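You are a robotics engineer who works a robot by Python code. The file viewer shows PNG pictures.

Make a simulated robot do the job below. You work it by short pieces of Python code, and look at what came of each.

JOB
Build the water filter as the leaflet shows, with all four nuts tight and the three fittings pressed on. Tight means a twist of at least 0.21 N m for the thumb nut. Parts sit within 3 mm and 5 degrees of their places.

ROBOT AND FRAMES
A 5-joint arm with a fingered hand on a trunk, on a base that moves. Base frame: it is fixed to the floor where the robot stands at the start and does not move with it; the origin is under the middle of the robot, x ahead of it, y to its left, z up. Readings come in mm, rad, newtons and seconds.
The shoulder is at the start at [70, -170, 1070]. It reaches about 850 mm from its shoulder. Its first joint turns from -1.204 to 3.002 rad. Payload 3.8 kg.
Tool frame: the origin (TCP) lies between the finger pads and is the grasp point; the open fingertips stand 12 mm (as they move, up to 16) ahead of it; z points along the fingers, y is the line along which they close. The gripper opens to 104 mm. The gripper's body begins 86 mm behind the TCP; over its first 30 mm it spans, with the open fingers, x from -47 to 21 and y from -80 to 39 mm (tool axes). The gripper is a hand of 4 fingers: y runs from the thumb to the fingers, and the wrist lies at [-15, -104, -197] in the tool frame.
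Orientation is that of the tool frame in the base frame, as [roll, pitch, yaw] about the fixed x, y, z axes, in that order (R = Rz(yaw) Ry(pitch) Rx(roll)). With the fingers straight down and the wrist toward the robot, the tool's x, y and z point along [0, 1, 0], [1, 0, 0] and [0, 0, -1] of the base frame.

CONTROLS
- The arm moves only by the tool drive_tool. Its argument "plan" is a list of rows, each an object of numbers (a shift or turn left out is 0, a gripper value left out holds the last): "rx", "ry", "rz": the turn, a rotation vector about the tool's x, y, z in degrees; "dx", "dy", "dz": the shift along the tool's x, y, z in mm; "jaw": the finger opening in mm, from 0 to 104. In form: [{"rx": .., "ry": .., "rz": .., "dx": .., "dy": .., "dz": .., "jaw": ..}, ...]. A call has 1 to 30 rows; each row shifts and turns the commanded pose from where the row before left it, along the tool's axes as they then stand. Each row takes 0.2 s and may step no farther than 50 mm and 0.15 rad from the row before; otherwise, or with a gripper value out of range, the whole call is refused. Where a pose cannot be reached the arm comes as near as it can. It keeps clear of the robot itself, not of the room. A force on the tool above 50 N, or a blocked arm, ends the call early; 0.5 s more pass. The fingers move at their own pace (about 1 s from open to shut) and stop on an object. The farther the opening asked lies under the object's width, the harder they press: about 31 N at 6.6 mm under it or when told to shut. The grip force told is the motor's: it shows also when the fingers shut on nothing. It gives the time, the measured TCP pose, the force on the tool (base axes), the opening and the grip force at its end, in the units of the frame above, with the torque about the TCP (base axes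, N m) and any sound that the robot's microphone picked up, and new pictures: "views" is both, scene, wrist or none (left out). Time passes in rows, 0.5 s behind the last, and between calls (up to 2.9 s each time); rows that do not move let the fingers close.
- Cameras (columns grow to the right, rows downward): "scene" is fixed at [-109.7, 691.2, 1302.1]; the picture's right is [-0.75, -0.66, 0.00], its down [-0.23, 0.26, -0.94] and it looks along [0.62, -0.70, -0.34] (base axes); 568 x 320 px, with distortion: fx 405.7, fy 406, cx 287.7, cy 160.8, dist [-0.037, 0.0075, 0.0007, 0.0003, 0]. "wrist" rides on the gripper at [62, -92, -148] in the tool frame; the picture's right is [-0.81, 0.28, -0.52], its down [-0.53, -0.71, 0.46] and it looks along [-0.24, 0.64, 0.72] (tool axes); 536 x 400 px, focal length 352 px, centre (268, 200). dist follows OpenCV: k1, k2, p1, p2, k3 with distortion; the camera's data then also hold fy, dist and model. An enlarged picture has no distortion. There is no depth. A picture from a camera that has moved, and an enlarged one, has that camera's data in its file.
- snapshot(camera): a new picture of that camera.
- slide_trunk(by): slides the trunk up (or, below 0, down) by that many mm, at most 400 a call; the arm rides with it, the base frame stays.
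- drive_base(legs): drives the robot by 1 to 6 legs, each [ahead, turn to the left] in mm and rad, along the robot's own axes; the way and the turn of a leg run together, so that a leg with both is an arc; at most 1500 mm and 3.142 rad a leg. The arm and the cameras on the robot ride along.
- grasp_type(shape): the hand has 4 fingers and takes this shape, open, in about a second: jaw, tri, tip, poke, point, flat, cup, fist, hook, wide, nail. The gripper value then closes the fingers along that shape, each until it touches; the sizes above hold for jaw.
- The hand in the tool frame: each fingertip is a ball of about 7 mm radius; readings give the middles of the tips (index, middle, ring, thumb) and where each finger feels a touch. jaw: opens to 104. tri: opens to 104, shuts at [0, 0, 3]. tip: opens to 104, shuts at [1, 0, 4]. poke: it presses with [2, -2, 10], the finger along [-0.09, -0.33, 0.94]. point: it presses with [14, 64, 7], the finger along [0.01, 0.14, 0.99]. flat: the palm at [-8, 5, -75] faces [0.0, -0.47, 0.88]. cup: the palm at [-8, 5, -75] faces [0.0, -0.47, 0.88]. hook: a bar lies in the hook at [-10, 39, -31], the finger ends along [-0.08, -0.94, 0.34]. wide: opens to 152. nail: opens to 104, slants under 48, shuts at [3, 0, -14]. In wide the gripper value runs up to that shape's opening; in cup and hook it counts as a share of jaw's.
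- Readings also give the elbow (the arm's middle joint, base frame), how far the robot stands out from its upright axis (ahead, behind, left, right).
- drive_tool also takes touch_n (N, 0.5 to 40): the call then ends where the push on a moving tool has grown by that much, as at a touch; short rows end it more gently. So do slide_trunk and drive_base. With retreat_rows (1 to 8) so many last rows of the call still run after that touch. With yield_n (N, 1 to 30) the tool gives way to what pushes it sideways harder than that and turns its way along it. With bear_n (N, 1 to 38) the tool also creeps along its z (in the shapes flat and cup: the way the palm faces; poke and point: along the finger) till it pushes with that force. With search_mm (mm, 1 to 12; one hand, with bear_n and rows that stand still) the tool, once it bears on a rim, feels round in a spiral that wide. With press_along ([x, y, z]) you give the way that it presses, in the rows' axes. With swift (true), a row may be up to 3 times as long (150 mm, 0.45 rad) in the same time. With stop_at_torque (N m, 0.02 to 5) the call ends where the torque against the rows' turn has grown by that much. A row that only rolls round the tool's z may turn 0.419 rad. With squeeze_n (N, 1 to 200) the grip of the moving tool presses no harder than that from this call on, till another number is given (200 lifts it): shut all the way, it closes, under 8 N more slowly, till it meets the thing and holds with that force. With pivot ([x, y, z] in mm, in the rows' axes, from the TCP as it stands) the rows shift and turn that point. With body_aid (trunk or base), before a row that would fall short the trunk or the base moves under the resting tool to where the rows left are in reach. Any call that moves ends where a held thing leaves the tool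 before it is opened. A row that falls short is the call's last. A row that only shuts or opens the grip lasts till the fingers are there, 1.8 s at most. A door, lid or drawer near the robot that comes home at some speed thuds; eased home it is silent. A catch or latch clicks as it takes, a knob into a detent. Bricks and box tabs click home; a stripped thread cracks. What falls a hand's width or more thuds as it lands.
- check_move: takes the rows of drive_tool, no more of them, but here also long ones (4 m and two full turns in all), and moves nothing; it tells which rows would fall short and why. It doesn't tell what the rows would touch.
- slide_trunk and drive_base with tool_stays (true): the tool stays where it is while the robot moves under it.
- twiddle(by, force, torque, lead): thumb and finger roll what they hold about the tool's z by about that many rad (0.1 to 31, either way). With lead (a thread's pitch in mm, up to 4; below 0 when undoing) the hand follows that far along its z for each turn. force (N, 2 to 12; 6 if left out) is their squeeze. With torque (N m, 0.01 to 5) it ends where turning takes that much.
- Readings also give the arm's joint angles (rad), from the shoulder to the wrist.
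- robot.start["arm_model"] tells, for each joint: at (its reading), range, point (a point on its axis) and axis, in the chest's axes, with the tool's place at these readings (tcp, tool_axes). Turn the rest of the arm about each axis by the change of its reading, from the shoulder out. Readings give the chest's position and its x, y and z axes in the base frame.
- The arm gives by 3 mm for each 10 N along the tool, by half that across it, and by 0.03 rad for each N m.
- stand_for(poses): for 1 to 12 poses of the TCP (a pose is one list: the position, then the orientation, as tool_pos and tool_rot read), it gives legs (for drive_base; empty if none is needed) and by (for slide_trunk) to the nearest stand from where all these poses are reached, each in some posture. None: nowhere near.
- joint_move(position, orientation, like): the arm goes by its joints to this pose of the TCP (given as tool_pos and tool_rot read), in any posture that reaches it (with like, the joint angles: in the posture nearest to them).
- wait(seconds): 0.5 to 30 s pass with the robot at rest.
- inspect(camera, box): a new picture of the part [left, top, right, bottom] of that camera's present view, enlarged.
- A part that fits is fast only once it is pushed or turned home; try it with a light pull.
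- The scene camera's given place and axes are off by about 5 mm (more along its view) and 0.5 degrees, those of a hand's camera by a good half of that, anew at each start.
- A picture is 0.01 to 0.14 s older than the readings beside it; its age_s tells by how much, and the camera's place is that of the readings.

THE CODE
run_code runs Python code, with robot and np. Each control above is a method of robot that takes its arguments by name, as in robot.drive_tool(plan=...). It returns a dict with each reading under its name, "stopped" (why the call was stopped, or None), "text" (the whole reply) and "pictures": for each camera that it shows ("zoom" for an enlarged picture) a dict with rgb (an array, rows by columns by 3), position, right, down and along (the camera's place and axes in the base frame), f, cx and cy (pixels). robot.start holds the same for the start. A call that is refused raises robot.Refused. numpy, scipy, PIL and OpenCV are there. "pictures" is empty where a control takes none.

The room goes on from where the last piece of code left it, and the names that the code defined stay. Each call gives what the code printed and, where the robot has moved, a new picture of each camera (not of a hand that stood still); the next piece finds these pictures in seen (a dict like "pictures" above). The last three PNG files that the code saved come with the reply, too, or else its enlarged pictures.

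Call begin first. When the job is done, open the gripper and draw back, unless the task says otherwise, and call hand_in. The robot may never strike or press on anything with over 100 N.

Request:
begin()

```text
The code runs in /workdir/runs/start0.
time: 0.0
tool_pos: [409.3, -643.9, 1181.8]
tool_rot: [3.14, 0.0, 1.57]
wrist_force: [-0.4, -0.6, 0.3]
moment: [-0.03, 0.01, 0.01]
opening: 103.9
grasp_force: 0.1
shape: jaw
fingertips: [[5.9, 58.0, 3.4], [-10.7, 59.3, 3.6], [-28.0, 59.2, 0.2], [-0.8, -58.7, 2.2]]
joint angles: [2.217, 0.918, 0.0, 0.375, 0.0, -1.946, -0.918]
elbow: [213.8, -437.7, 1217.9]
trunk travel left (down, up): [-523.0, 417.0]
robot x, y, heading: [-2.4, -0.4, -0.003]
stands out: [484.0, 272.0, 309.0, 709.0]
chest position: [-0.6, -0.8, 1069.8]
chest axes: [[1.0, 0.0, 0.0], [0.0, 1.0, 0.0003], [0.0, -0.0003, 1.0]]
at 0 s; pictures: scene, wrist
```

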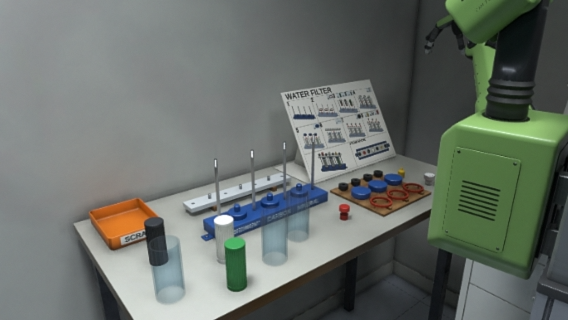

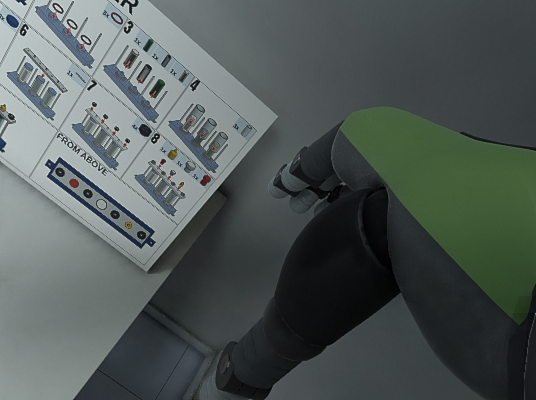

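```python
import numpy as np, json
from PIL import Image
s=robot.start
for k,v in s.items():
    if k!='pictures': print(k, v)
for k,v in s['pictures'].items():
    print(k,{a:b for a,b in v.items() if a!='rgb'})
r=robot.inspect(camera='scene', box=[270,70,410,190])
print(r['text'])
print({a:b for a,b in r['pictures']['zoom'].items() if a!='rgb'}, r['pictures']['zoom']['rgb'].shape)
r=robot.inspect(camera='wrist', box=[0,0,280,280])
r=robot.inspect(camera='scene', box=[320,155,450,230])
```

```text
stopped None
text time: 0.0
tool_pos: [409.3, -643.9, 1181.8]
tool_rot: [3.14, 0.0, 1.57]
wrist_force: [-0.4, -0.6, 0.3]
moment: [-0.03, 0.01, 0.01]
opening: 103.9
grasp_force: 0.1
shape: jaw
fingertips: [[5.9, 58.0, 3.4], [-10.7, 59.3, 3.6], [-28.0, 59.2, 0.2], [-0.8, -58.7, 2.2]]
joint angles: [2.217, 0.918, 0.0, 0.375, 0.0, -1.946, -0.918]
elbow: [213.8, -437.7, 1217.9]
trunk travel left (down, up): [-523.0, 417.0]
robot x, y, heading: [-2.4, -0.4, -0.003]
stands out: [484.0, 272.0, 309.0, 709.0]
chest position: [-0.6, -0.8, 1069.8]
chest axes: [[1.0, 0.0, 0.0], [0.0, 1.0, 0.0003], [0.0, -0.0003, 1.0]]
time 0.0
tool_pos [409.3, -643.9, 1181.8]
tool_rot [3.14, 0.0, 1.57]
wrist_force [-0.4, -0.6, 0.3]
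moment [-0.03, 0.01, 0.01]
opening 103.9
grasp_force 0.1
shape jaw
fingertips [[5.9, 58.0, 3.4], [-10.7, 59.3, 3.6], [-28.0, 59.2, 0.2], [-0.8, -58.7, 2.2]]
joint angles [2.217, 0.918, 0.0, 0.375, 0.0, -1.946, -0.918]
elbow [213.8, -437.7, 1217.9]
trunk travel left (down, up) [-523.0, 417.0]
robot x, y, heading [-2.4, -0.4, -0.003]
stands out [484.0, 272.0, 309.0, 709.0]
chest position [-0.6, -0.8, 1069.8]
chest axes [[1.0, 0.0, 0.0], [0.0, 1.0, 0.0003], [0.0, -0.0003, 1.0]]
arm_model {'at': [2.21657, 0.91874, 0.0, 0.3749, 0.0, -1.94569, -0.91874], 'range': [[-1.15192, 2.96706], [-0.40143, 2.56563], [0.0, 0.0], [0.03491, 2.51327], [0.0, 0.0], [-2.00713, 2.00713], [-3.00197, 3.00197]], 'point': [[70.0, -100.1, 0.1], [70.0, -169.3, 0.1], [119.3, -250.2, 37.3], [216.7, -439.1, 147.9], [259.5, -514.8, 187.2], [303.9, -657.3, 309.1], [337.0, -657.3, 265.2]], 'axis': [[0.0, -1.0, 0.0003], [0.6018, -0.0002, -0.7987], [0.0, 0.0, 0.0], [-0.6348, -0.607, -0.4781], [0.0, 0.0, 0.0], [-0.6348, -0.607, -0.4781], [0.6018, -0.0003, -0.7986]], 'slides': [False, False, False, False, False, False, False], 'tcp': [408.4, -642.4, 111.9], 'tool_axes': [[0.0, 1.0, -0.0004], [1.0, 0.0, 0.0], [0.0, -0.0004, -1.0]]}
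scene {'position': array([-109.7,  691.2, 1302.1]), 'right': array([-0.7477, -0.664 ,  0.    ]), 'down': array([-0.2274,  0.2561, -0.9395]), 'along': array([ 0.6238, -0.7025, -0.3425]), 'f': 405.7, 'cx': 287.7, 'cy': 160.8, 'fy': 406.0, 'dist': array([-0.037 ,  0.0075,  0.0007,  0.0003,  0.    ]), 'model': 'radial', 'age_s': 0.092}
wrist {'position': array([ 315.2, -582.1, 1329.3]), 'right': array([ 0.2745, -0.8101,  0.5181]), 'down': array([-0.7129, -0.533 , -0.4558]), 'along': array([ 0.6453, -0.2442, -0.7238]), 'f': 352.5, 'cx': 268.0, 'cy': 200.0, 'age_s': 0.041}
2.65 times; it has an f, cx and cy of its own
{'position': array([-109.7,  691.2, 1302.1]), 'right': array([-0.7477, -0.664 ,  0.    ]), 'down': array([-0.2274,  0.2561, -0.9395]), 'along': array([ 0.6238, -0.7025, -0.3425]), 'f': 1074.0, 'cx': 144.6, 'cy': 241.5, 'age_s': 0.092} (319, 568, 3)
at 0 s; pictures: 002_zoom.png, 003_zoom.png, 004_zoom.png
```

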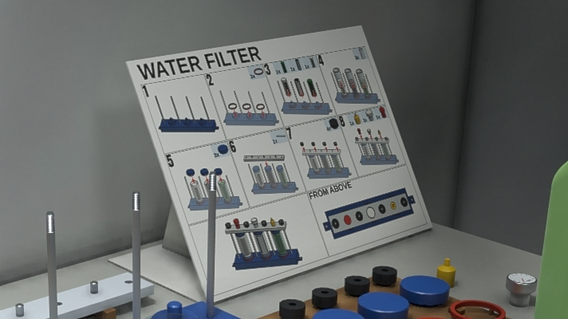

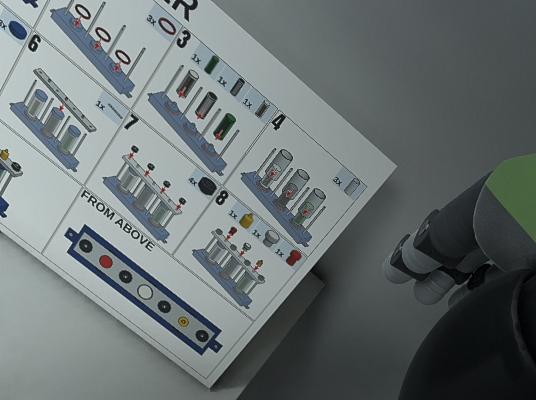

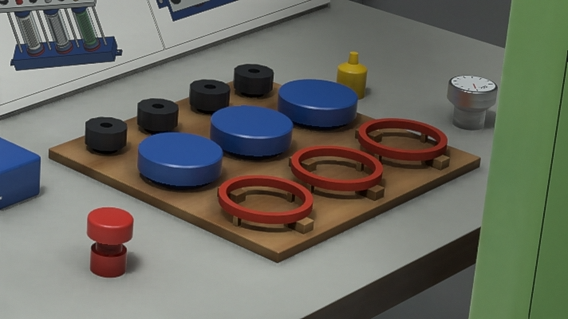

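```python
r=robot.inspect(camera='scene', box=[170,130,340,250])
r=robot.inspect(camera='scene', box=[80,180,320,315])
r=robot.inspect(camera='wrist', box=[80,15,190,125])
```

```text
at 0 s; pictures: 005_zoom.png, 006_zoom.png, 007_zoom.png
```

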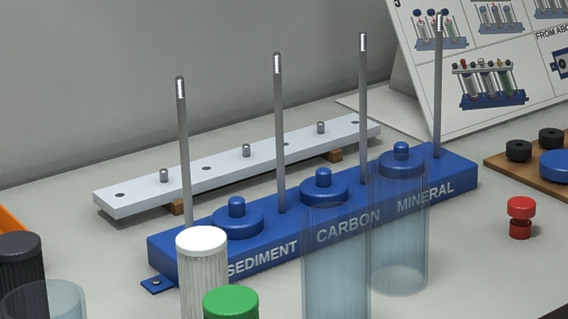

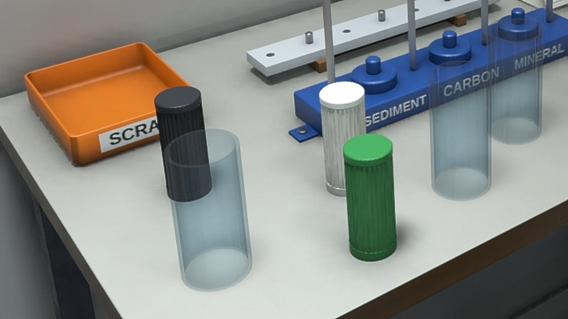

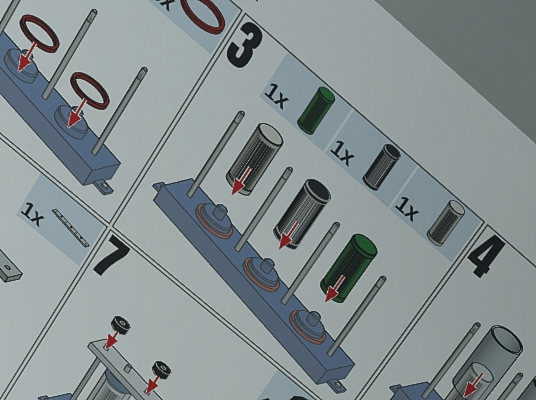

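```python
import cv2, os
from scipy.spatial.transform import Rotation as Rot
np.set_printoptions(precision=3, suppress=True, linewidth=160)
def ray(p,u,v):
    if 'dist' in p and p.get('dist') is not None:
        K=np.array([[p['f'],0,p['cx']],[0,p.get('fy',p['f']),p['cy']],[0,0,1]])
        x,y=cv2.undistortPoints(np.array([[[u,v]]],float),K,np.array(p['dist']))[0,0]
    else:
        x=(u-p['cx'])/p['f']; y=(v-p['cy'])/p['f']
    d=np.array(p['along'])+x*np.array(p['right'])+y*np.array(p['down'])
    return np.array(p['position'],float), d/np.linalg.norm(d)
def onz(p,u,v,z):
    o,d=ray(p,u,v); return o+d*(z-o[2])/d[2]
def tri(*rays):
    A=np.zeros((3,3));b=np.zeros(3)
    for o,d in rays:
        M=np.eye(3)-np.outer(d,d);A+=M;b+=M@o
    X=np.linalg.solve(A,b)
    return X,[round(float(np.linalg.norm(np.cross(X-o,d))),2) for o,d in rays]
def proj(p,X):
    X=np.atleast_2d(np.array(X,float))-p['position']
    z=X@p['along']; x=X@p['right']/z; y=X@p['down']/z
    if p.get('dist') is not None:
        k1,k2,p1,p2,k3=p['dist']; r2=x*x+y*y; g=1+k1*r2+k2*r2*r2+k3*r2**3
        x,y=x*g+2*p1*x*y+p2*(r2+2*x*x), y*g+p1*(r2+2*y*y)+2*p2*x*y
    return np.stack([p['cx']+p['f']*x,p['cy']+p.get('fy',p['f'])*y],-1)
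S0=robot.start['pictures']['scene'];W0=robot.start['pictures']['wrist']
z1=robot.inspect(camera='scene', box=[270,70,410,190])['pictures']['zoom']
print(tri(ray(z1,431,228),ray(W0,149,271)))
print(tri(ray(z1,361,26),ray(W0,278,116)))
print(os.listdir('.'))
```

```text
(array([ 528.128, -623.442,  809.978]), [1.48, 1.48])
(array([ 669.68, -642.46, 1070.71]), [0.05, 0.05])
['now.json', '.link', '.new', '.mark', '.shown', 'printed.txt', 'pics']
at 0 s; pictures: 008_zoom.png
```

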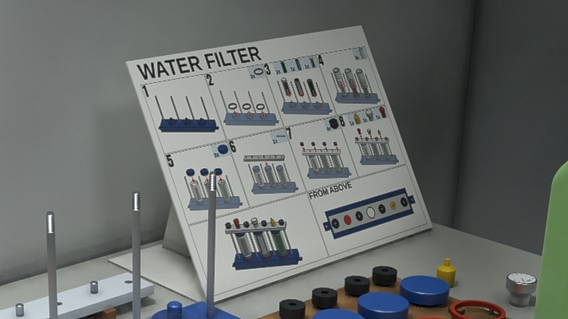

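```python
TZ=808
for n,(u,v) in dict(tableFL=(74,222),tube1=(170,294),green=(236,285),white=(225,258),black=(158,260),tube2=(275,257),tube3=(299,236),baseL=(217,243),baseR=(328,201),red=(344,218),yellow=(401,178),gauge=(429,184),boardF=(383,216),boardL=(331,191),boardR=(432,193),tableFront=(250,300),tableFront2=(420,221),barL=(190,217),barR=(286,181)).items():
    print(n,onz(S0,u,v,TZ))
im=Image.fromarray(S0['rgb']).resize((1704,960),Image.LANCZOS); im.save('a.png')
am=robot.start['arm_model']
def FK(q,chest=np.array([0,0,1069.8]),cax=np.eye(3)):
    R=np.eye(3);t=np.zeros(3)
    for i in range(7):
        a=np.array(am['axis'][i],float)
        if np.linalg.norm(a)<.5: continue
        a/=np.linalg.norm(a)
        Ri=Rot.from_rotvec(a*(q[i]-am['at'][i])).as_matrix(); p=np.array(am['point'][i])
        t=t+R@(p-Ri@p); R=R@Ri
    return chest+cax@(R@np.array(am['tcp'])+t), cax@R@np.array(am['tool_axes']).T
print(FK(am['at']))
print(FK([0,0,0,0,0,0,0]))
```

```text
tableFL [895.28 375.77 808.  ]
tube1 [471.07 370.21 808.  ]
green [399.102 269.108 808.   ]
white [486.29  223.083 808.   ]
black [587.059 323.968 808.   ]
tube2 [408.71  148.679 808.   ]
tube3 [426.607  47.092 808.   ]
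baseL [546.738 195.807 808.   ]
baseR [ 488.093 -151.797  808.   ]
red [397.787 -97.948 808.   ]
yellow [ 413.399 -442.822  808.   ]
gauge [ 325.737 -455.809  808.   ]
boardF [ 328.001 -174.09   808.   ]
boardL [ 521.751 -212.573  808.   ]
boardR [ 291.243 -397.432  808.   ]
tableFront [346.893 281.329 808.   ]
tableFront2 [ 243.851 -212.166  808.   ]
barL [697.84  161.843 808.   ]
barR [ 671.76  -180.837  808.   ]
(array([ 408.4, -642.4, 1181.7]), array([[ 0.,  1.,  0.],
       [ 1.,  0., -0.],
       [-0.,  0., -1.]]))
(array([  34.823, -154.534,  226.616]), array([[-0.   ,  0.799, -0.602],
       [ 1.   , -0.   , -0.   ],
       [-0.   , -0.602, -0.799]]))
at 0 s; pictures: a.png
```

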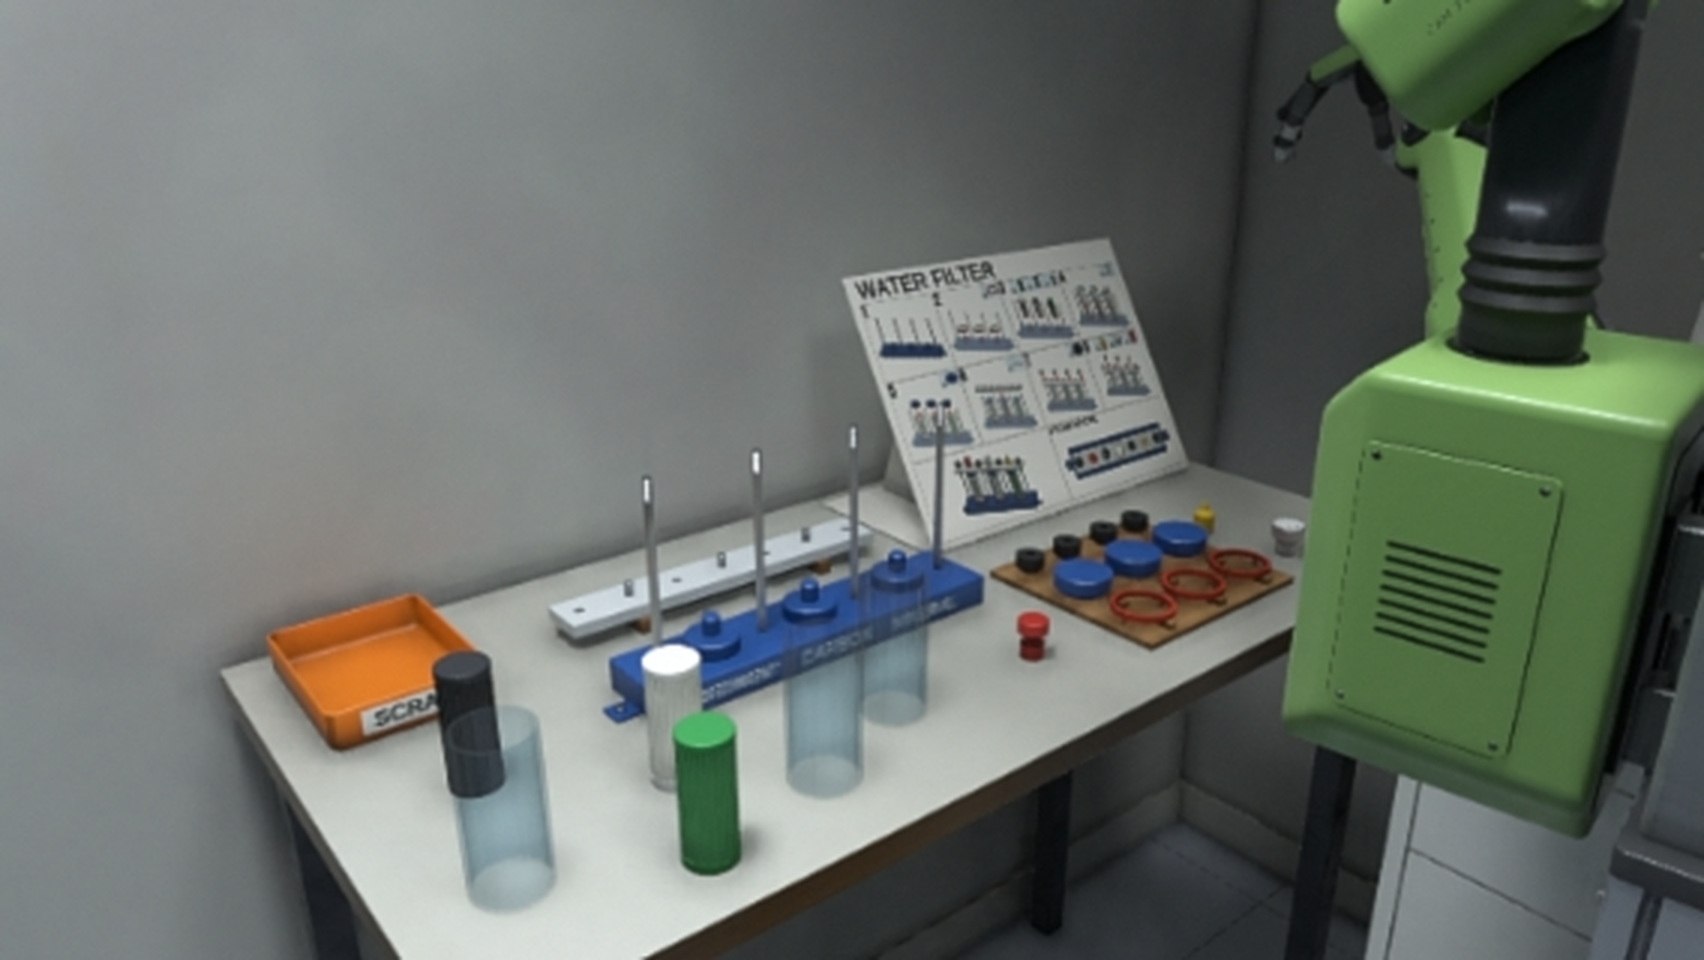

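```python
from scipy.optimize import least_squares
AX=[np.array(a,float)/max(np.linalg.norm(a),1e-9) for a in am['axis']]; PT=[np.array(p,float) for p in am['point']]
JI=[0,1,3,5,6]
def rodr(a,t):
    K=np.array([[0,-a[2],a[1]],[a[2],0,-a[0]],[-a[1],a[0],0]]); return np.eye(3)+np.sin(t)*K+(1-np.cos(t))*K@K
TA=np.array(am['tool_axes']).T; TCP0=np.array(am['tcp'])
def fk5(q5,pts=False):
    R=np.eye(3);t=np.zeros(3);P=[]
    for qi,i in zip(q5,JI):
        P.append(R@PT[i]+t)
        Ri=rodr(AX[i],qi-am['at'][i]); t=t+R@(PT[i]-Ri@PT[i]); R=R@Ri
    if pts: return R@TCP0+t,R@TA,P
    return R@TCP0+t,R@TA
LO=np.array([am['range'][i][0] for i in JI]);HI=np.array([am['range'][i][1] for i in JI])
print(fk5([0,0,0,0,0],True))
def ikdown(p,q0=(0.3,0,1.2,-0.8,0),zdir=(0,0,-1)):
    zdir=np.array(zdir,float)
    def f(q):
        t,R=fk5(q); return np.r_[t-p,300*(R[:,2]-zdir)]
    r=least_squares(f,np.clip(q0,LO+1e-3,HI-1e-3),bounds=(LO,HI))
    t,R=fk5(r.x)
    return r.x,np.sqrt(2*r.cost),np.degrees(np.arctan2(R[1,1],R[0,1]))
for z in (-250,-400,-550):
    print('z',z)
    for x in (300,400,500,600,700):
        row=[]
        for y in (-500,-400,-300,-200,-155,-100,0,100,200):
            q,e,psi=ikdown(np.array([x,y,z]))
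            row.append('%6.1f'%psi if e<.5 else '   -- ')
        print(x,' '.join(row), ikdown(np.array([x,-155,z]))[0])
```

```text
(array([  34.823, -154.534, -843.184]), array([[-0.   ,  0.799, -0.602],
       [ 1.   , -0.   , -0.   ],
       [-0.   , -0.602, -0.799]]), [array([  70. , -100.1,    0.1]), array([  69.983, -169.3  ,    0.133]), array([  99.674, -169.367, -339.39 ]), array([  70.049, -169.463, -622.803]), array([  70.048, -169.454, -677.783])])
z -250
300    --     --     --     --     --     --     --     --     --  [ 0.067 -0.039  2.513 -2.007 -0.094]
400    --     --     --     --     --     --     --     --     --  [ 0.182 -0.004  2.513 -2.007 -0.007]
500    --     --     --     --     --     --     --     --     --  [ 0.431  0.001  2.234 -2.007  0.003]
600  -61.0  -47.4  -29.2   -9.3   -0.1   11.0   30.4    --     --  [ 0.635  0.001  1.832 -1.821  0.002]
700  -41.3  -34.3  -21.8   -7.0   -0.1    8.2   22.4   33.4    --  [ 0.872  0.001  1.329 -1.554  0.002]
z -400
300    --     --   -35.0    --     --     --     --     --     --  [-0.489  0.001  2.513 -1.381  0.002]
400    --   -71.8  -36.2  -10.6   -0.2   12.8    --     --     --  [-0.159  0.002  2.335 -1.531  0.004]
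500  -77.5  -54.7  -31.3   -9.6   -0.1   11.5   33.4    --     --  [ 0.126  0.002  2.024 -1.504  0.003]
600  -56.6  -42.8  -25.8   -8.1   -0.1    9.6   27.1    --     --  [ 0.396  0.001  1.634 -1.384  0.002]
700    --   -32.2  -20.3   -6.5   -0.1    7.7   21.0   31.1    --  [ 0.706  0.001  1.096 -1.157  0.002]
z -550
300    --   -32.5  -17.0   -5.3   -0.1    6.4    --     --     --  [-0.56   0.002  2.06  -0.855  0.003]
400  -69.4  -42.0  -22.7   -6.9   -0.1    8.3   24.9    --     --  [-0.261  0.001  1.875 -0.969  0.003]
500  -56.7  -39.6  -22.8   -7.0   -0.1    8.4   24.4    --     --  [ 0.033  0.001  1.591 -0.978  0.002]
600    --   -34.2  -20.6   -6.5   -0.1    7.7   21.7   34.6    --  [ 0.349  0.001  1.171 -0.874  0.002]
700    --     --     --     --     --     --     --     --     --  [ 0.89   0.001  0.191 -0.428  0.003]
at 0 s; pictures: none, as the robot has not moved
```

```python
last=None
def show(r,keys=('time','tool_pos','tool_rot','wrist_force','moment','opening','grasp_force','joint angles','robot x, y, heading','chest position')):
    global last
    last=r
    print(' | '.join(f'{k}={r[k]}' for k in keys if k in r), '| STOP:',r.get('stopped'))
r=robot.slide_trunk(by=380); print(r['text'])
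r=robot.joint_move(position=[600,-155,1180],orientation=[np.pi,0,np.pi/2]); print(r['text'])
last=r
```

```text
time: 4.8
tool_pos: [408.4, -644.1, 1560.3]
tool_rot: [3.14, 0.0, 1.57]
wrist_force: [0.5, 0.3, 0.2]
moment: [0.0, 0.01, 0.03]
opening: 103.9
grasp_force: 0.1
shape: jaw
fingertips: [[5.9, 58.0, 3.4], [-10.7, 59.3, 3.6], [-28.0, 59.2, 0.2], [-0.8, -58.7, 2.2]]
joint angles: [2.217, 0.92, 0.0, 0.37, 0.0, -1.943, -0.92]
elbow: [216.5, -440.2, 1597.1]
trunk travel left (down, up): [-903.0, 37.0]
robot x, y, heading: [-2.4, -0.4, -0.003]
stands out: [485.0, 272.0, 309.0, 710.0]
chest position: [-0.8, -0.3, 1451.2]
chest axes: [[1.0, 0.0, 0.0], [0.0, 1.0, 0.0003], [0.0, -0.0003, 1.0]]
time: 8.7
tool_pos: [601.3, -156.5, 1178.7]
tool_rot: [3.139, 0.001, 1.57]
wrist_force: [-0.8, -0.3, 0.7]
moment: [0.01, 0.0, 0.01]
opening: 103.9
grasp_force: 0.1
shape: jaw
fingertips: [[5.9, 58.0, 3.4], [-10.7, 59.3, 3.6], [-28.0, 59.2, 0.2], [-0.8, -58.7, 2.2]]
joint angles: [0.593, 0.0, 0.0, 1.817, 0.0, -1.763, -0.002]
elbow: [282.8, -171.7, 1185.5]
trunk travel left (down, up): [-903.0, 37.0]
robot x, y, heading: [-2.4, -0.4, -0.003]
stands out: [677.0, 272.0, 309.0, 309.0]
chest position: [-0.7, -0.2, 1451.2]
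chest axes: [[1.0, 0.0, -0.0001], [0.0, 1.0, 0.0002], [0.0001, -0.0002, 1.0]]
at 9 s; pictures: scene, wrist
```

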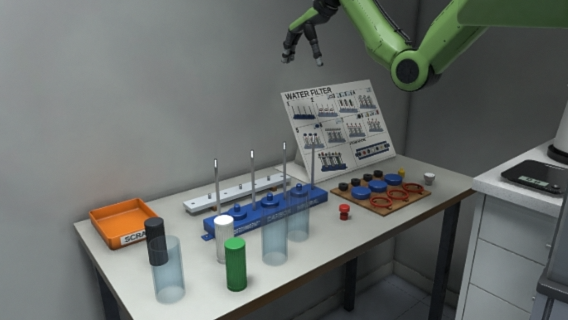

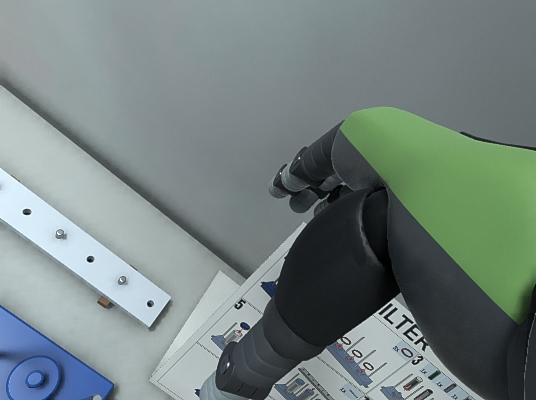

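```python
LOG=[]
def q5of(r): return np.array([r['joint angles'][i] for i in JI])
def Rof(r): return Rot.from_euler('xyz',r['tool_rot']).as_matrix()
def chest(r): return np.array(r['chest position'],float), np.array(r['chest axes'],float).T
c,C=chest(last); t,R=fk5(q5of(last)); print(c+C@t, last['tool_pos'], Rot.from_matrix((C@R).T@Rof(last)).as_rotvec())
W=seen['wrist']; Rt=Rof(last)
CAMP=np.array([62,-92,-148.]); 
print(Rt.T@(W['position']-last['tool_pos']), Rt.T@W['right'],Rt.T@W['down'],Rt.T@W['along'])
CAMR=np.stack([Rt.T@W['right'],Rt.T@W['down'],Rt.T@W['along']],1)
def camfrom(t,R):
    M=R@CAMR
    return dict(position=t+R@CAMP,right=M[:,0],down=M[:,1],along=M[:,2],f=352.5,cx=268.,cy=200.)
def look_ik(target,campos,pix=(140,170),q0=(0.4,0.2,1.6,-1.4,0),wp=0.2,st=None):
    c,C=chest(st or last)
    def f(q):
        t,R=fk5(q); t=c+C@t; R=C@R; cam=camfrom(t,R)
        o,d=ray(cam,*pix); v=np.array(target)-o
        return np.r_[300*(v/np.linalg.norm(v)-d), wp*(o-campos), 2*(q-q0)]
    r=least_squares(f,q0,bounds=(LO+.02,HI-.02))
    t,R,P=fk5(r.x,True); t=c+C@t; R=C@R
    return r.x,t,R,[c+C@p for p in P]
q,t,R,P=look_ik([635,-440,940],[370,-400,1170])
print(q,t,R,P,camfrom(t,R))
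cam=camfrom(t,R)
print(proj(cam,[[528,-623,810],[670,-642,1071],[600,-240,808],[742,-260,1071]]))
```

```text
[ 599.709 -154.592 1180.273] [601.3, -156.5, 1178.7] [-0.001  0.     0.002]
[  62.577  -93.264 -149.105] [-0.81   0.278 -0.517] [-0.535 -0.712  0.455] [-0.242  0.645  0.725]
[-0.202  0.372  1.924 -0.89  -2.982] [ 505.916 -317.099 1032.683] [[-0.033 -0.082  0.996]
 [-0.969 -0.24  -0.052]
 [ 0.243 -0.967 -0.071]] [array([  69.3  , -100.3  , 1451.273]), array([  69.286, -169.5  , 1451.295]), array([  34.84 , -292.874, 1135.463]), array([ 318.516, -267.336, 1144.193]), array([ 359.546, -277.529, 1109.044])] {'position': array([ 363.96 , -347.472, 1147.305]), 'right': array([-0.511,  0.745, -0.429]), 'down': array([0.529, 0.666, 0.527]), 'along': array([ 0.678,  0.042, -0.734]), 'f': 352.5, 'cx': 268.0, 'cy': 200.0}
[[ 121.215  -78.504]
 [-213.986   95.573]
 [ 357.421  215.061]
 [ 161.718  443.196]]
at 9 s; pictures: none, as the robot has not moved
```

```python
def look_ik(target,campos,pix=(140,170),q0=(0.4,0.2,1.6,-1.4,0),wp=0.2,st=None,wq=(2,2,2,2,30)):
    c,C=chest(st or last); q0=np.array(q0)
    def f(q):
        t,R=fk5(q); t=c+C@t; R=C@R; cam=camfrom(t,R)
        o,d=ray(cam,*pix); v=np.array(target)-o
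        return np.r_[300*(v/np.linalg.norm(v)-d), wp*(o-campos), np.array(wq)*(q-q0)]
    r=least_squares(f,q0,bounds=(LO+.02,HI-.02))
    t,R,P=fk5(r.x,True); t=c+C@t; R=C@R
    return r.x,t,R,[c+C@p for p in P]
for cp in ([370,-400,1200],[400,-450,1250]):
    q,t,R,P=look_ik([635,-440,940],cp,pix=(150,150))
    print(q,t,R,P,camfrom(t,R)['position'])
    cam=camfrom(t,R)
    print(proj(cam,[[528,-623,810],[670,-642,1071],[600,-240,808],[742,-260,1071]]))
```

```text
[-0.647  1.774  2.066 -0.53   0.064] [ 500.708 -440.015 1172.693] [[-0.596  0.438  0.673]
 [-0.138  0.77  -0.623]
 [-0.791 -0.464 -0.398]] [array([  69.3  , -100.3  , 1451.273]), array([  69.294, -169.5  , 1451.3  ]), array([ 134.195, -502.073, 1487.921]), array([ 331.091, -395.602, 1311.579]), array([ 375.133, -397.473, 1278.721])] [ 323.833 -427.256 1225.272]
[[-122.803  173.367]
 [ 110.549  378.493]
 [ 180.324  -39.767]
 [ 348.669  135.005]]
[ 0.091  0.632  1.864 -1.227 -0.125] [ 514.629 -447.575 1092.555] [[-0.041  0.997  0.064]
 [ 0.757  0.073 -0.65 ]
 [-0.652  0.021 -0.758]] [array([  69.3  , -100.3  , 1451.273]), array([  69.282, -169.5  , 1451.291]), array([ 123.704, -370.025, 1181.132]), array([ 398.523, -338.432, 1249.522]), array([ 434.306, -364.527, 1216.942])] [ 410.924 -311.216 1162.292]
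[[  81.788  340.484]
 [ 329.222  266.802]
 [-196.892  -75.731]
 [ 259.272 -183.986]]
at 9 s; pictures: none, as the robot has not moved
```

```python
rng=np.random.default_rng(0)
res=[]
cp=np.array([370,-410,1180])
for i in range(25):
    q0=rng.uniform([-0.5,-0.3,0.8,-1.8,-1],[1,1.2,2.3,0,1])
    q,t,R,P=look_ik([635,-440,940],cp,pix=(150,170),q0=q0,wq=(1,1,1,1,3),wp=0.5)
    cam=camfrom(t,R)
    res.append((np.linalg.norm(cam['position']-cp),q,t,R,cam))
res.sort(key=lambda a:a[0])
for e,q,t,R,cam in res[:12]:
    print(round(e),q,t,proj(cam,[[528,-623,810],[670,-642,1071],[600,-240,808],[742,-260,1071]]).round().tolist())
```

```text
33 [-0.715  1.541  1.781 -0.373  1.791] [ 445.93  -491.615 1070.411] [[250.0, 343.0], [366.0, 129.0], [-105.0, 219.0], [-4.0, -94.0]]
33 [-0.713  1.542  1.781 -0.373  1.78 ] [ 446.397 -491.943 1070.945] [[248.0, 345.0], [366.0, 131.0], [-106.0, 216.0], [-0.0, -95.0]]
33 [-0.713  1.545  1.781 -0.373  1.766] [ 447.097 -492.392 1071.809] [[245.0, 346.0], [366.0, 135.0], [-108.0, 212.0], [5.0, -96.0]]
33 [-0.712  1.544  1.781 -0.373  1.765] [ 447.125 -492.425 1071.822] [[245.0, 347.0], [366.0, 135.0], [-108.0, 212.0], [5.0, -96.0]]
33 [-0.711  1.546  1.781 -0.372  1.755] [ 447.624 -492.745 1072.43 ] [[243.0, 348.0], [367.0, 137.0], [-108.0, 209.0], [9.0, -97.0]]
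33 [-0.711  1.546  1.781 -0.373  1.752] [ 447.732 -492.811 1072.556] [[242.0, 348.0], [367.0, 138.0], [-109.0, 209.0], [10.0, -97.0]]
33 [-0.71   1.547  1.781 -0.372  1.745] [ 448.074 -493.028 1072.965] [[241.0, 349.0], [367.0, 140.0], [-109.0, 207.0], [12.0, -97.0]]
33 [-0.709  1.547  1.781 -0.372  1.738] [ 448.372 -493.215 1073.316] [[240.0, 350.0], [367.0, 141.0], [-110.0, 205.0], [14.0, -98.0]]
33 [-0.709  1.548  1.781 -0.373  1.737] [ 448.413 -493.229 1073.377] [[240.0, 350.0], [367.0, 141.0], [-110.0, 205.0], [15.0, -98.0]]
33 [-0.708  1.55   1.781 -0.372  1.722] [ 449.149 -493.672 1074.273] [[236.0, 352.0], [367.0, 145.0], [-111.0, 201.0], [20.0, -99.0]]
59 [-0.228  0.428  1.94  -0.87  -2.982] [ 500.964 -330.131 1039.997] [[157.0, -65.0], [-161.0, 90.0], [369.0, 229.0], [168.0, 441.0]]
59 [-0.228  0.428  1.94  -0.87  -2.982] [ 500.979 -330.135 1039.985] [[157.0, -65.0], [-161.0, 90.0], [369.0, 229.0], [168.0, 441.0]]
at 9 s; pictures: none, as the robot has not moved
```

```python
def q7(q): 
    a=np.zeros(7); a[JI]=q; return a.tolist()
def pathinfo(qa,qb,n=8,st=None):
    c,C=chest(st or last)
    for s in np.linspace(0,1,n):
        t,R,P=fk5(qa+(qb-qa)*s,True)
        t=c+C@t;R=C@R
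        pts=np.array([t+R@np.array(p) for p in ([-47,74,11],[24,74,11],[0,-68,11],[62,-92,-148])])
        print('tcp',t.round(),'minz',pts[:,2].min().round(),'maxx',pts[:,0].max().round(),'elbow',(c+C@P[2]).round(),'wrist',(c+C@P[3]).round())
def jmove(q,quiet=False):
    c,C=chest(last); t,R=fk5(q); t=c+C@t; R=C@R
    r=robot.joint_move(position=t.tolist(),orientation=Rot.from_matrix(R).as_euler('xyz').tolist(),like=q7(q))
    LOG.append(r)
    show(r)
    return r
q,t,R,P=look_ik([635,-440,940],[330,-400,1220],pix=(150,170),q0=(-0.6,1.6,2,-0.5,0.6),wq=(1,1,1,1,20),wp=0.5)
cam=camfrom(t,R);print(q,t,cam['position'],proj(cam,[[528,-623,810],[670,-642,1071],[600,-240,808],[742,-260,1071]]).round().tolist())
pathinfo(q5of(last),q)
qL=q
```

```text
[-0.693  1.847  2.019 -0.546  0.624] [ 495.118 -452.268 1157.51 ] [ 329.159 -400.389 1220.582] [[-55.0, 303.0], [221.0, 376.0], [78.0, -34.0], [328.0, 57.0]]
tcp [ 600. -155. 1180.] minz 1169.0 maxx 674.0 elbow [ 284. -169. 1186.] wrist [ 495. -169. 1377.]
tcp [ 574. -286. 1126.] minz 1112.0 maxx 651.0 elbow [ 227. -258. 1162.] wrist [ 466. -245. 1317.]
tcp [ 536. -401. 1109.] minz 1090.0 maxx 614.0 elbow [ 164. -340. 1172.] wrist [ 425. -312. 1282.]
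tcp [ 502. -485. 1124.] minz 1102.0 maxx 580.0 elbow [ 109. -411. 1214.] wrist [ 384. -365. 1271.]
tcp [ 486. -532. 1154.] minz 1133.0 maxx 564.0 elbow [  75. -465. 1281.] wrist [ 353. -402. 1278.]
tcp [ 488. -538. 1179.] minz 1162.0 maxx 565.0 elbow [  70. -498. 1362.] wrist [ 336. -420. 1293.]
tcp [ 497. -508. 1182.] minz 1154.0 maxx 579.0 elbow [  97. -509. 1440.] wrist [ 333. -421. 1307.]
tcp [ 495. -452. 1158.] minz 1118.0 maxx 578.0 elbow [ 151. -496. 1504.] wrist [ 341. -404. 1312.]
at 9 s; pictures: none, as the robot has not moved
```

```python
qm=np.array([0.45,1.2,1.9,-1.3,0.2])
pathinfo(q5of(last),qm,5);print();pathinfo(qm,qL,5)
robot.inspect(camera='scene', box=[400,90,568,320])
```

```text
tcp [ 600. -155. 1180.] minz 1169.0 maxx 674.0 elbow [ 284. -169. 1186.] wrist [ 495. -169. 1377.]
tcp [ 603. -306. 1197.] minz 1178.0 maxx 681.0 elbow [ 266. -270. 1192.] wrist [ 481. -256. 1378.]
tcp [ 585. -441. 1253.] minz 1224.0 maxx 664.0 elbow [ 235. -361. 1223.] wrist [ 456. -332. 1400.]
tcp [ 554. -544. 1343.] minz 1305.0 maxx 632.0 elbow [ 194. -435. 1278.] wrist [ 424. -390. 1441.]
tcp [ 519. -605. 1454.] minz 1413.0 maxx 595.0 elbow [ 150. -486. 1353.] wrist [ 390. -427. 1495.]

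tcp [ 519. -605. 1454.] minz 1413.0 maxx 595.0 elbow [ 150. -486. 1353.] wrist [ 390. -427. 1495.]
tcp [ 529. -594. 1410.] minz 1370.0 maxx 607.0 elbow [ 110. -502. 1387.] wrist [ 380. -431. 1446.]
tcp [ 540. -562. 1347.] minz 1318.0 maxx 614.0 elbow [  97. -509. 1432.] wrist [ 369. -429. 1402.]
tcp [ 535. -513. 1260.] minz 1234.0 maxx 614.0 elbow [ 112. -507. 1475.] wrist [ 357. -419. 1359.]
tcp [ 495. -452. 1158.] minz 1118.0 maxx 578.0 elbow [ 151. -496. 1504.] wrist [ 341. -404. 1312.]
at 9 s; pictures: 012_zoom.png
```

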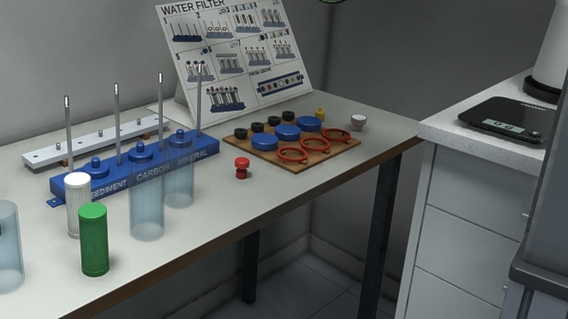

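```python
jmove(qm); jmove(qL)
```

```text
time=11.8 | tool_pos=[517.8, -604.6, 1455.5] | tool_rot=[2.247, 0.792, 0.717] | wrist_force=[0.4, -0.1, 0.3] | moment=[0.03, -0.01, -0.04] | opening=103.8 | grasp_force=0.0 | joint angles=[0.45, 1.203, 0.0, 1.902, 0.0, -1.3, 0.204] | robot x, y, heading=[-2.4, -0.4, -0.003] | chest position=[-1.2, -0.4, 1451.2] | STOP: None
time=14.7 | tool_pos=[496.3, -451.6, 1156.1] | tool_rot=[-2.835, 0.865, 2.592] | wrist_force=[-0.2, 0.4, -0.3] | moment=[0.02, 0.03, 0.03] | opening=103.8 | grasp_force=0.0 | joint angles=[-0.686, 1.836, 0.0, 2.021, 0.0, -0.546, 0.613] | robot x, y, heading=[-2.4, -0.4, -0.003] | chest position=[-0.0, -0.3, 1449.7] | STOP: None
at 15 s; pictures: scene, wrist
```

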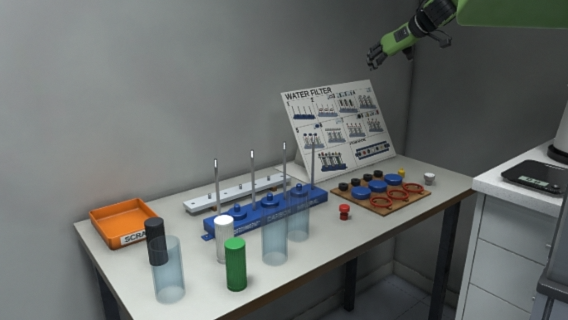

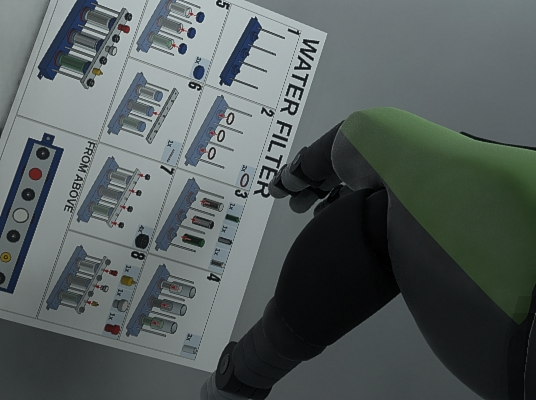

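```python
def zoom(cam,box): return robot.inspect(camera=cam,box=[int(round(b)) for b in box])['pictures']['zoom']
def mosaic(cam,box,k=4):
    """stitch zooms at k times into one picture with camera data"""
    base=robot.snapshot(camera=cam)['pictures'][cam]
    H,Wd=base['rgb'].shape[:2]
    l,t,r_,b=box
    f=base['f']*k; out=np.zeros((int((b-t)*k),int((r_-l)*k),3),np.uint8)
    P=dict(position=base['position'],right=base['right'],down=base['down'],along=base['along'],f=f,cx=(base['cx']-l)*k,cy=(base['cy']-t)*k)
    w,h=Wd/k,H/k
    nx=int(np.ceil((r_-l)/(w-4)));ny=int(np.ceil((b-t)/(h-4)))
    for iy in range(ny):
        for ix in range(nx):
            x0=min(l+ix*(w-4),Wd-w);y0=min(t+iy*(h-4),H-h)
            z=zoom(cam,[x0,y0,x0+w,y0+h])
            s=f/z['f']
            M=np.array([[s,0,P['cx']-s*z['cx']],[0,s,P['cy']-s*z['cy']]])
            im=cv2.warpAffine(z['rgb'],M,(out.shape[1],out.shape[0]),flags=cv2.INTER_LINEAR)
            m=cv2.warpAffine(np.full(z['rgb'].shape[:2],255,np.uint8),M,(out.shape[1],out.shape[0]),flags=cv2.INTER_LINEAR)>254
            out[m]=im[m]
    P['rgb']=out
    return P
def save(im,name,gain=1.0):
    if isinstance(im,dict): im=im['rgb']
    Image.fromarray(np.clip(im.astype(float)*gain,0,255).astype(np.uint8)).save(name)
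M=mosaic('wrist',[0,0,320,370],4)
im=Image.fromarray(np.clip(M['rgb']*1.5,0,255).astype(np.uint8)).rotate(108,Image.BICUBIC,expand=True)
print(im.size); im.save('leaf.png')
```

```text
(1804, 1676)
at 15 s; pictures: leaf.png
```

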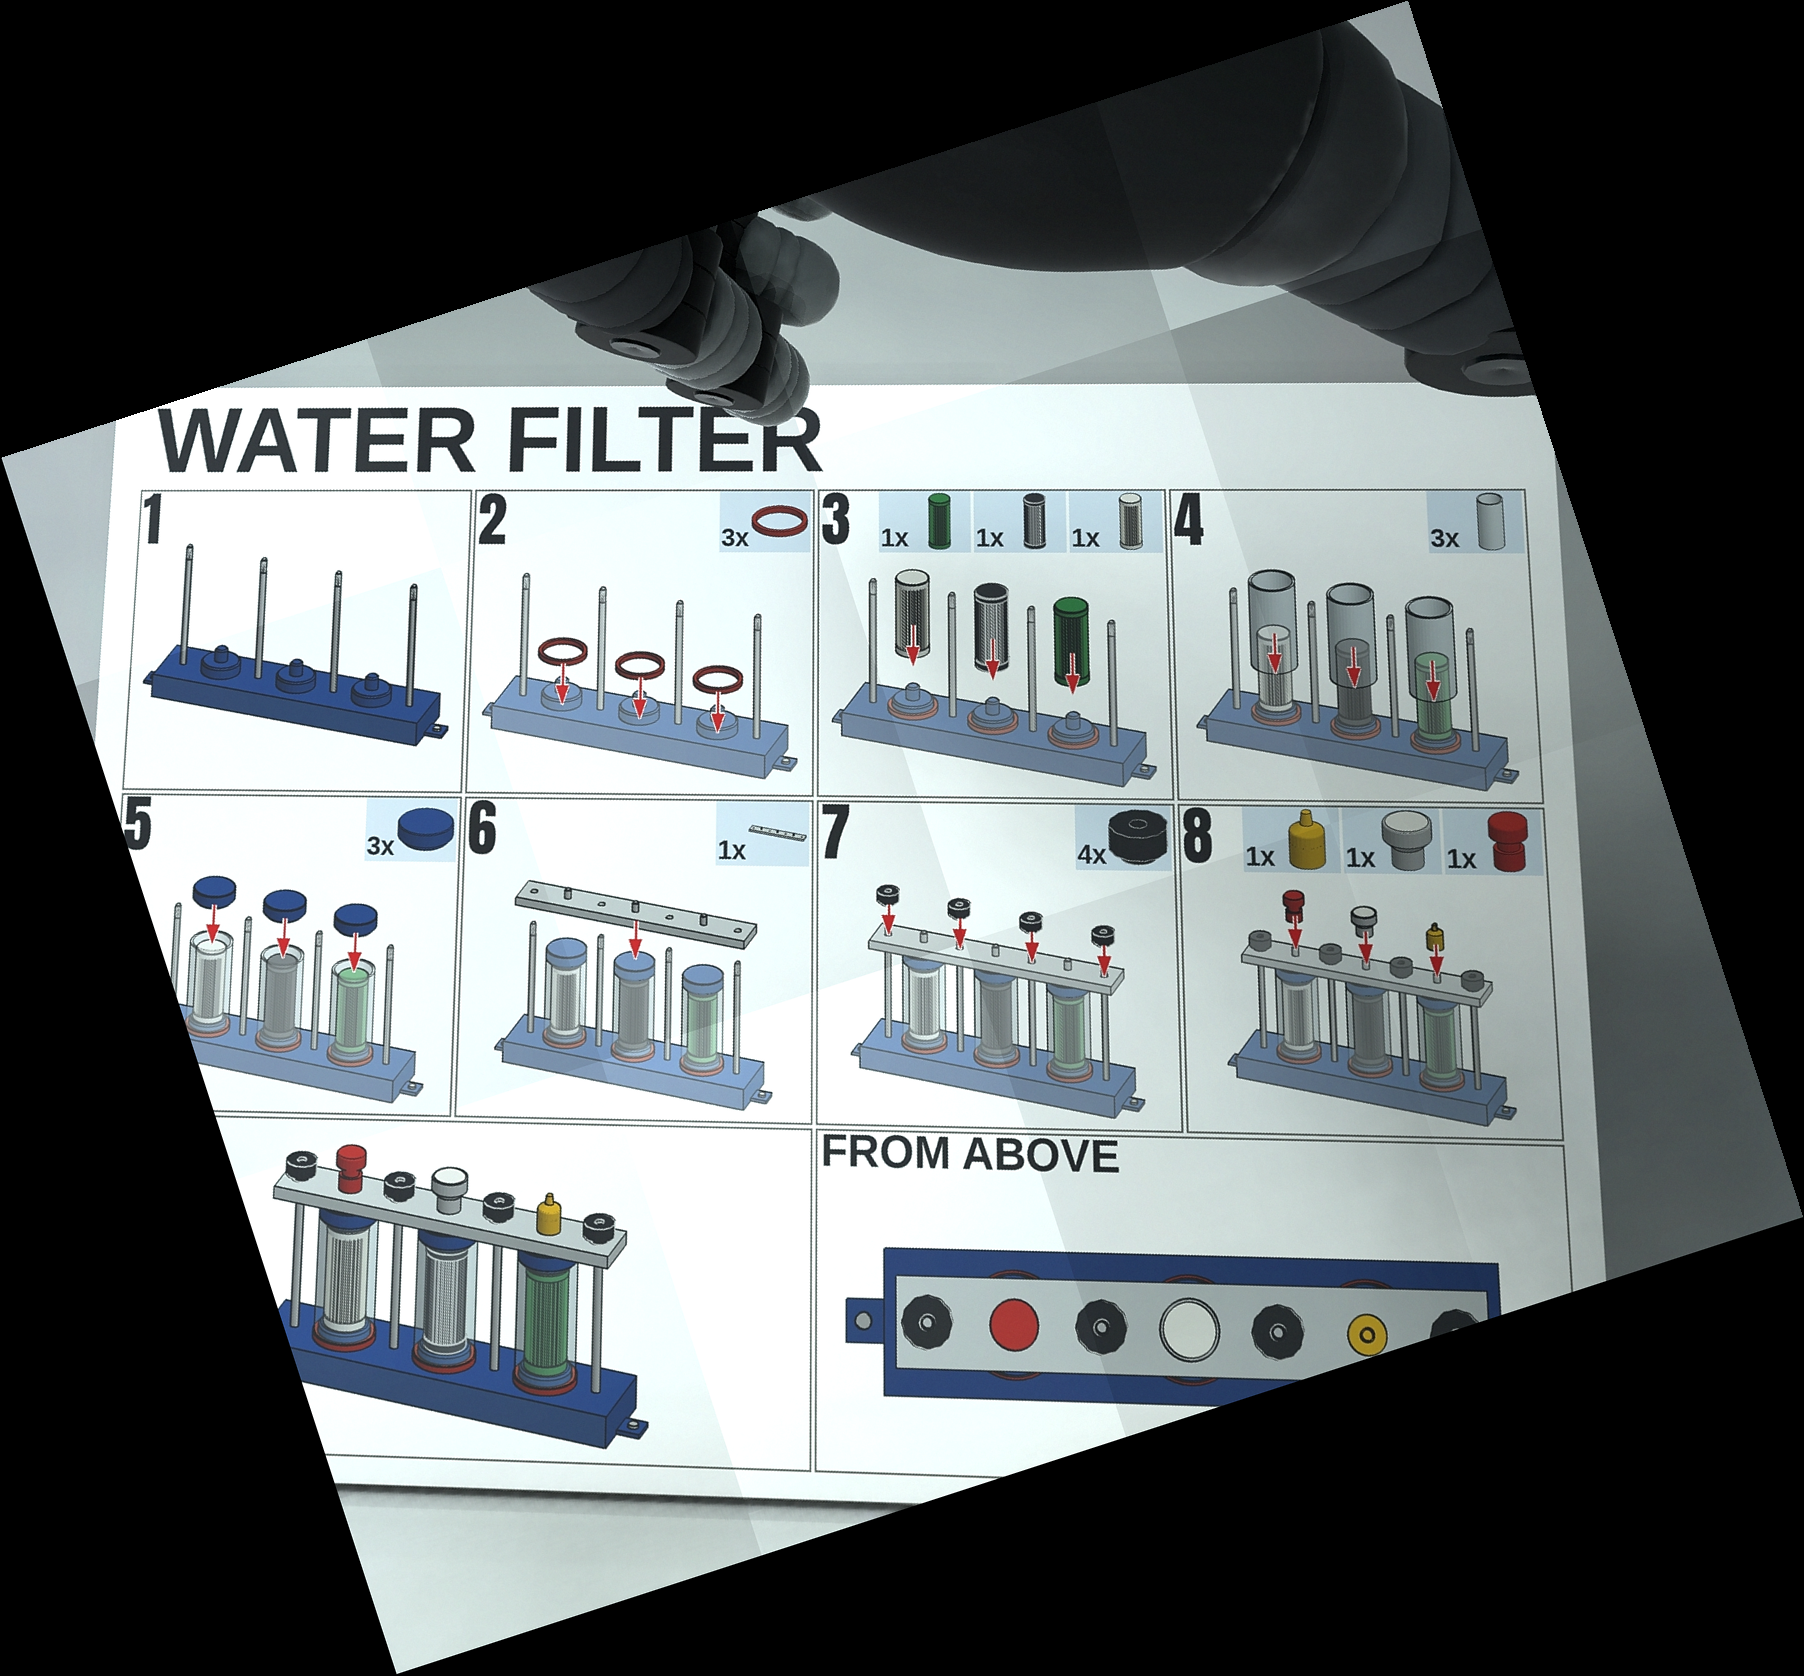

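```python
def best_look(target,cp,pix=(150,190),n=8,qref=None):
    res=[]
    for i in range(n):
        q0=rng.uniform([-0.5,-0.3,0.8,-1.8,-.5],[1,0.9,2.3,0,.5])
        q,t,R,P=look_ik(target,cp,pix=pix,q0=q0,wq=(.5,.5,.5,.5,4),wp=0.5)
        cam=camfrom(t,R)
        e=np.linalg.norm(cam['position']-cp)+np.linalg.norm(proj(cam,target)[0]-pix)+10*abs(q[4])
        res.append((e,q,t,R,cam))
    res.sort(key=lambda a:a[0])
    e,q,t,R,cam=res[0]
    print('e',round(e),'q',q,'tcp',t.round(),'cam',cam['position'].round(),proj(cam,target).round())
    return q
qB=best_look([410,-300,815],np.array([350,-280,1200]))
pathinfo(q5of(last),qB,6)
```

```text
e 56 q [-0.006  0.048  2.125 -1.987 -2.686] tcp [ 409. -219. 1019.] cam [ 345. -260. 1188.] [[154. 188.]]
tcp [ 496. -452. 1157.] minz 1117.0 maxx 578.0 elbow [ 149. -497. 1500.] wrist [ 341. -404. 1310.]
tcp [ 463. -516. 1155.] minz 1100.0 maxx 547.0 elbow [  79. -508. 1407.] wrist [ 311. -406. 1277.]
tcp [ 418. -527. 1122.] minz 1051.0 maxx 500.0 elbow [  38. -475. 1303.] wrist [ 298. -378. 1239.]
tcp [ 390. -477. 1071.] minz 993.0 maxx 455.0 elbow [  31. -404. 1206.] wrist [ 305. -326. 1213.]
tcp [ 391. -371. 1027.] minz 955.0 maxx 420.0 elbow [  55. -303. 1137.] wrist [ 327. -257. 1208.]
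tcp [ 409. -219. 1019.] minz 959.0 maxx 459.0 elbow [  98. -186. 1110.] wrist [ 355. -180. 1233.]
at 15 s; pictures: none, as the robot has not moved
```

```python
def look_ik(target,campos,pix=(140,170),q0=(0.4,0.2,1.6,-1.4,0),wp=0.2,st=None,wq=(2,2,2,2,30),rl=0.9):
    c,C=chest(st or last); q0=np.array(q0)
    lo=LO+.02;hi=HI-.02;lo[4]=-rl;hi[4]=rl; hi[1]=1.2
    def f(q):
        t,R=fk5(q); t=c+C@t; R=C@R; cam=camfrom(t,R)
        o,d=ray(cam,*pix); v=np.array(target)-o
        return np.r_[300*(v/np.linalg.norm(v)-d), wp*(o-campos), np.array(wq)*(q-q0)]
    r=least_squares(f,np.clip(q0,lo+1e-3,hi-1e-3),bounds=(lo,hi))
    t,R,P=fk5(r.x,True); t=c+C@t; R=C@R
    return r.x,t,R,[c+C@p for p in P]
qB=best_look([410,-300,815],np.array([330,-280,1180]),pix=(140,230))
pathinfo(q5of(last),qm,4);pathinfo(qm,qB,6)
```

```text
e 98 q [-0.284  0.486  2.227 -1.637  0.9  ] tcp [ 342. -314. 1003.] cam [ 336. -208. 1155.] [[128. 233.]]
tcp [ 496. -452. 1157.] minz 1117.0 maxx 578.0 elbow [ 149. -497. 1500.] wrist [ 341. -404. 1310.]
tcp [ 540. -530. 1290.] minz 1269.0 maxx 616.0 elbow [ 104. -509. 1458.] wrist [ 361. -423. 1371.]
tcp [ 534. -585. 1390.] minz 1351.0 maxx 611.0 elbow [ 103. -505. 1398.] wrist [ 377. -431. 1430.]
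tcp [ 519. -605. 1453.] minz 1411.0 maxx 595.0 elbow [ 150. -486. 1352.] wrist [ 390. -427. 1493.]
tcp [ 519. -605. 1453.] minz 1411.0 maxx 595.0 elbow [ 150. -486. 1352.] wrist [ 390. -427. 1493.]
tcp [ 529. -554. 1335.] minz 1296.0 maxx 606.0 elbow [ 148. -465. 1299.] wrist [ 397. -394. 1419.]
tcp [ 511. -497. 1226.] minz 1192.0 maxx 588.0 elbow [ 132. -439. 1250.] wrist [ 386. -360. 1351.]
tcp [ 470. -437. 1132.] minz 1106.0 maxx 546.0 elbow [ 102. -406. 1207.] wrist [ 361. -325. 1293.]
tcp [ 411. -375. 1057.] minz 1042.0 maxx 486.0 elbow [  62. -369. 1174.] wrist [ 326. -291. 1246.]
tcp [ 342. -314. 1003.] minz 981.0 maxx 411.0 elbow [  14. -328. 1153.] wrist [ 284. -258. 1212.]
at 15 s; pictures: none, as the robot has not moved
```

```python
from matplotlib.path import Path as MPath
```

```text
Traceback (most recent call last):
  File "code16", line 2, in <module>
    from matplotlib.path import Path as MPath
ModuleNotFoundError: No module named 'matplotlib'
at 15 s; pictures: none, as the robot has not moved
```

```python
FREE=np.array([[8,8],[528,8],[528,120],[380,95],[330,120],[260,185],[275,240],[255,310],[205,350],[185,392],[8,392]],np.float32)
def freepix(uv): return np.array([cv2.pointPolygonTest(FREE,(float(u),float(v)),True) for u,v in uv])
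HANDPTS=np.array([[-47,74,11],[24,74,11],[0,-68,11],[62,-92,-148],[-47,-80,-86]],float)
def sample_view(pts,zmin=1060,n=6000,qref=None,maxd=None,st=None,side=None):
    c,C=chest(st or last); out=[]
    pts=np.array(pts,float)
    for i in range(n):
        q=rng.uniform([-0.4,-0.35,0.7,-1.98,-1],[1.1,1.0,2.4,-0.6,1])
        t,R,P=fk5(q,True); t=c+C@t;R=C@R
        hp=t+HANDPTS@R.T
        if hp[:,2].min()<zmin or (c+C@P[2])[2]<1150 or hp[:,0].max()>760: continue
        cam=camfrom(t,R)
        if ((pts-cam['position'])@cam['along']).min()<50: continue
        m=freepix(proj(cam,pts)).min()
        if m<0: continue
        d=np.linalg.norm(pts.mean(0)-cam['position'])
        out.append((d,q,t,cam['position'],m))
    out.sort(key=lambda a:a[0])
    return out
board=[[328,-174,808],[522,-213,808],[291,-397,808],[480,-440,808],[326,-456,830],[413,-443,830]]
o=sample_view(board,n=15000)
for a in o[:10]: print(round(a[0]),a[1],a[2].round(),a[3].round(),round(a[4]))
```

```text
at 15 s; pictures: none, as the robot has not moved
```

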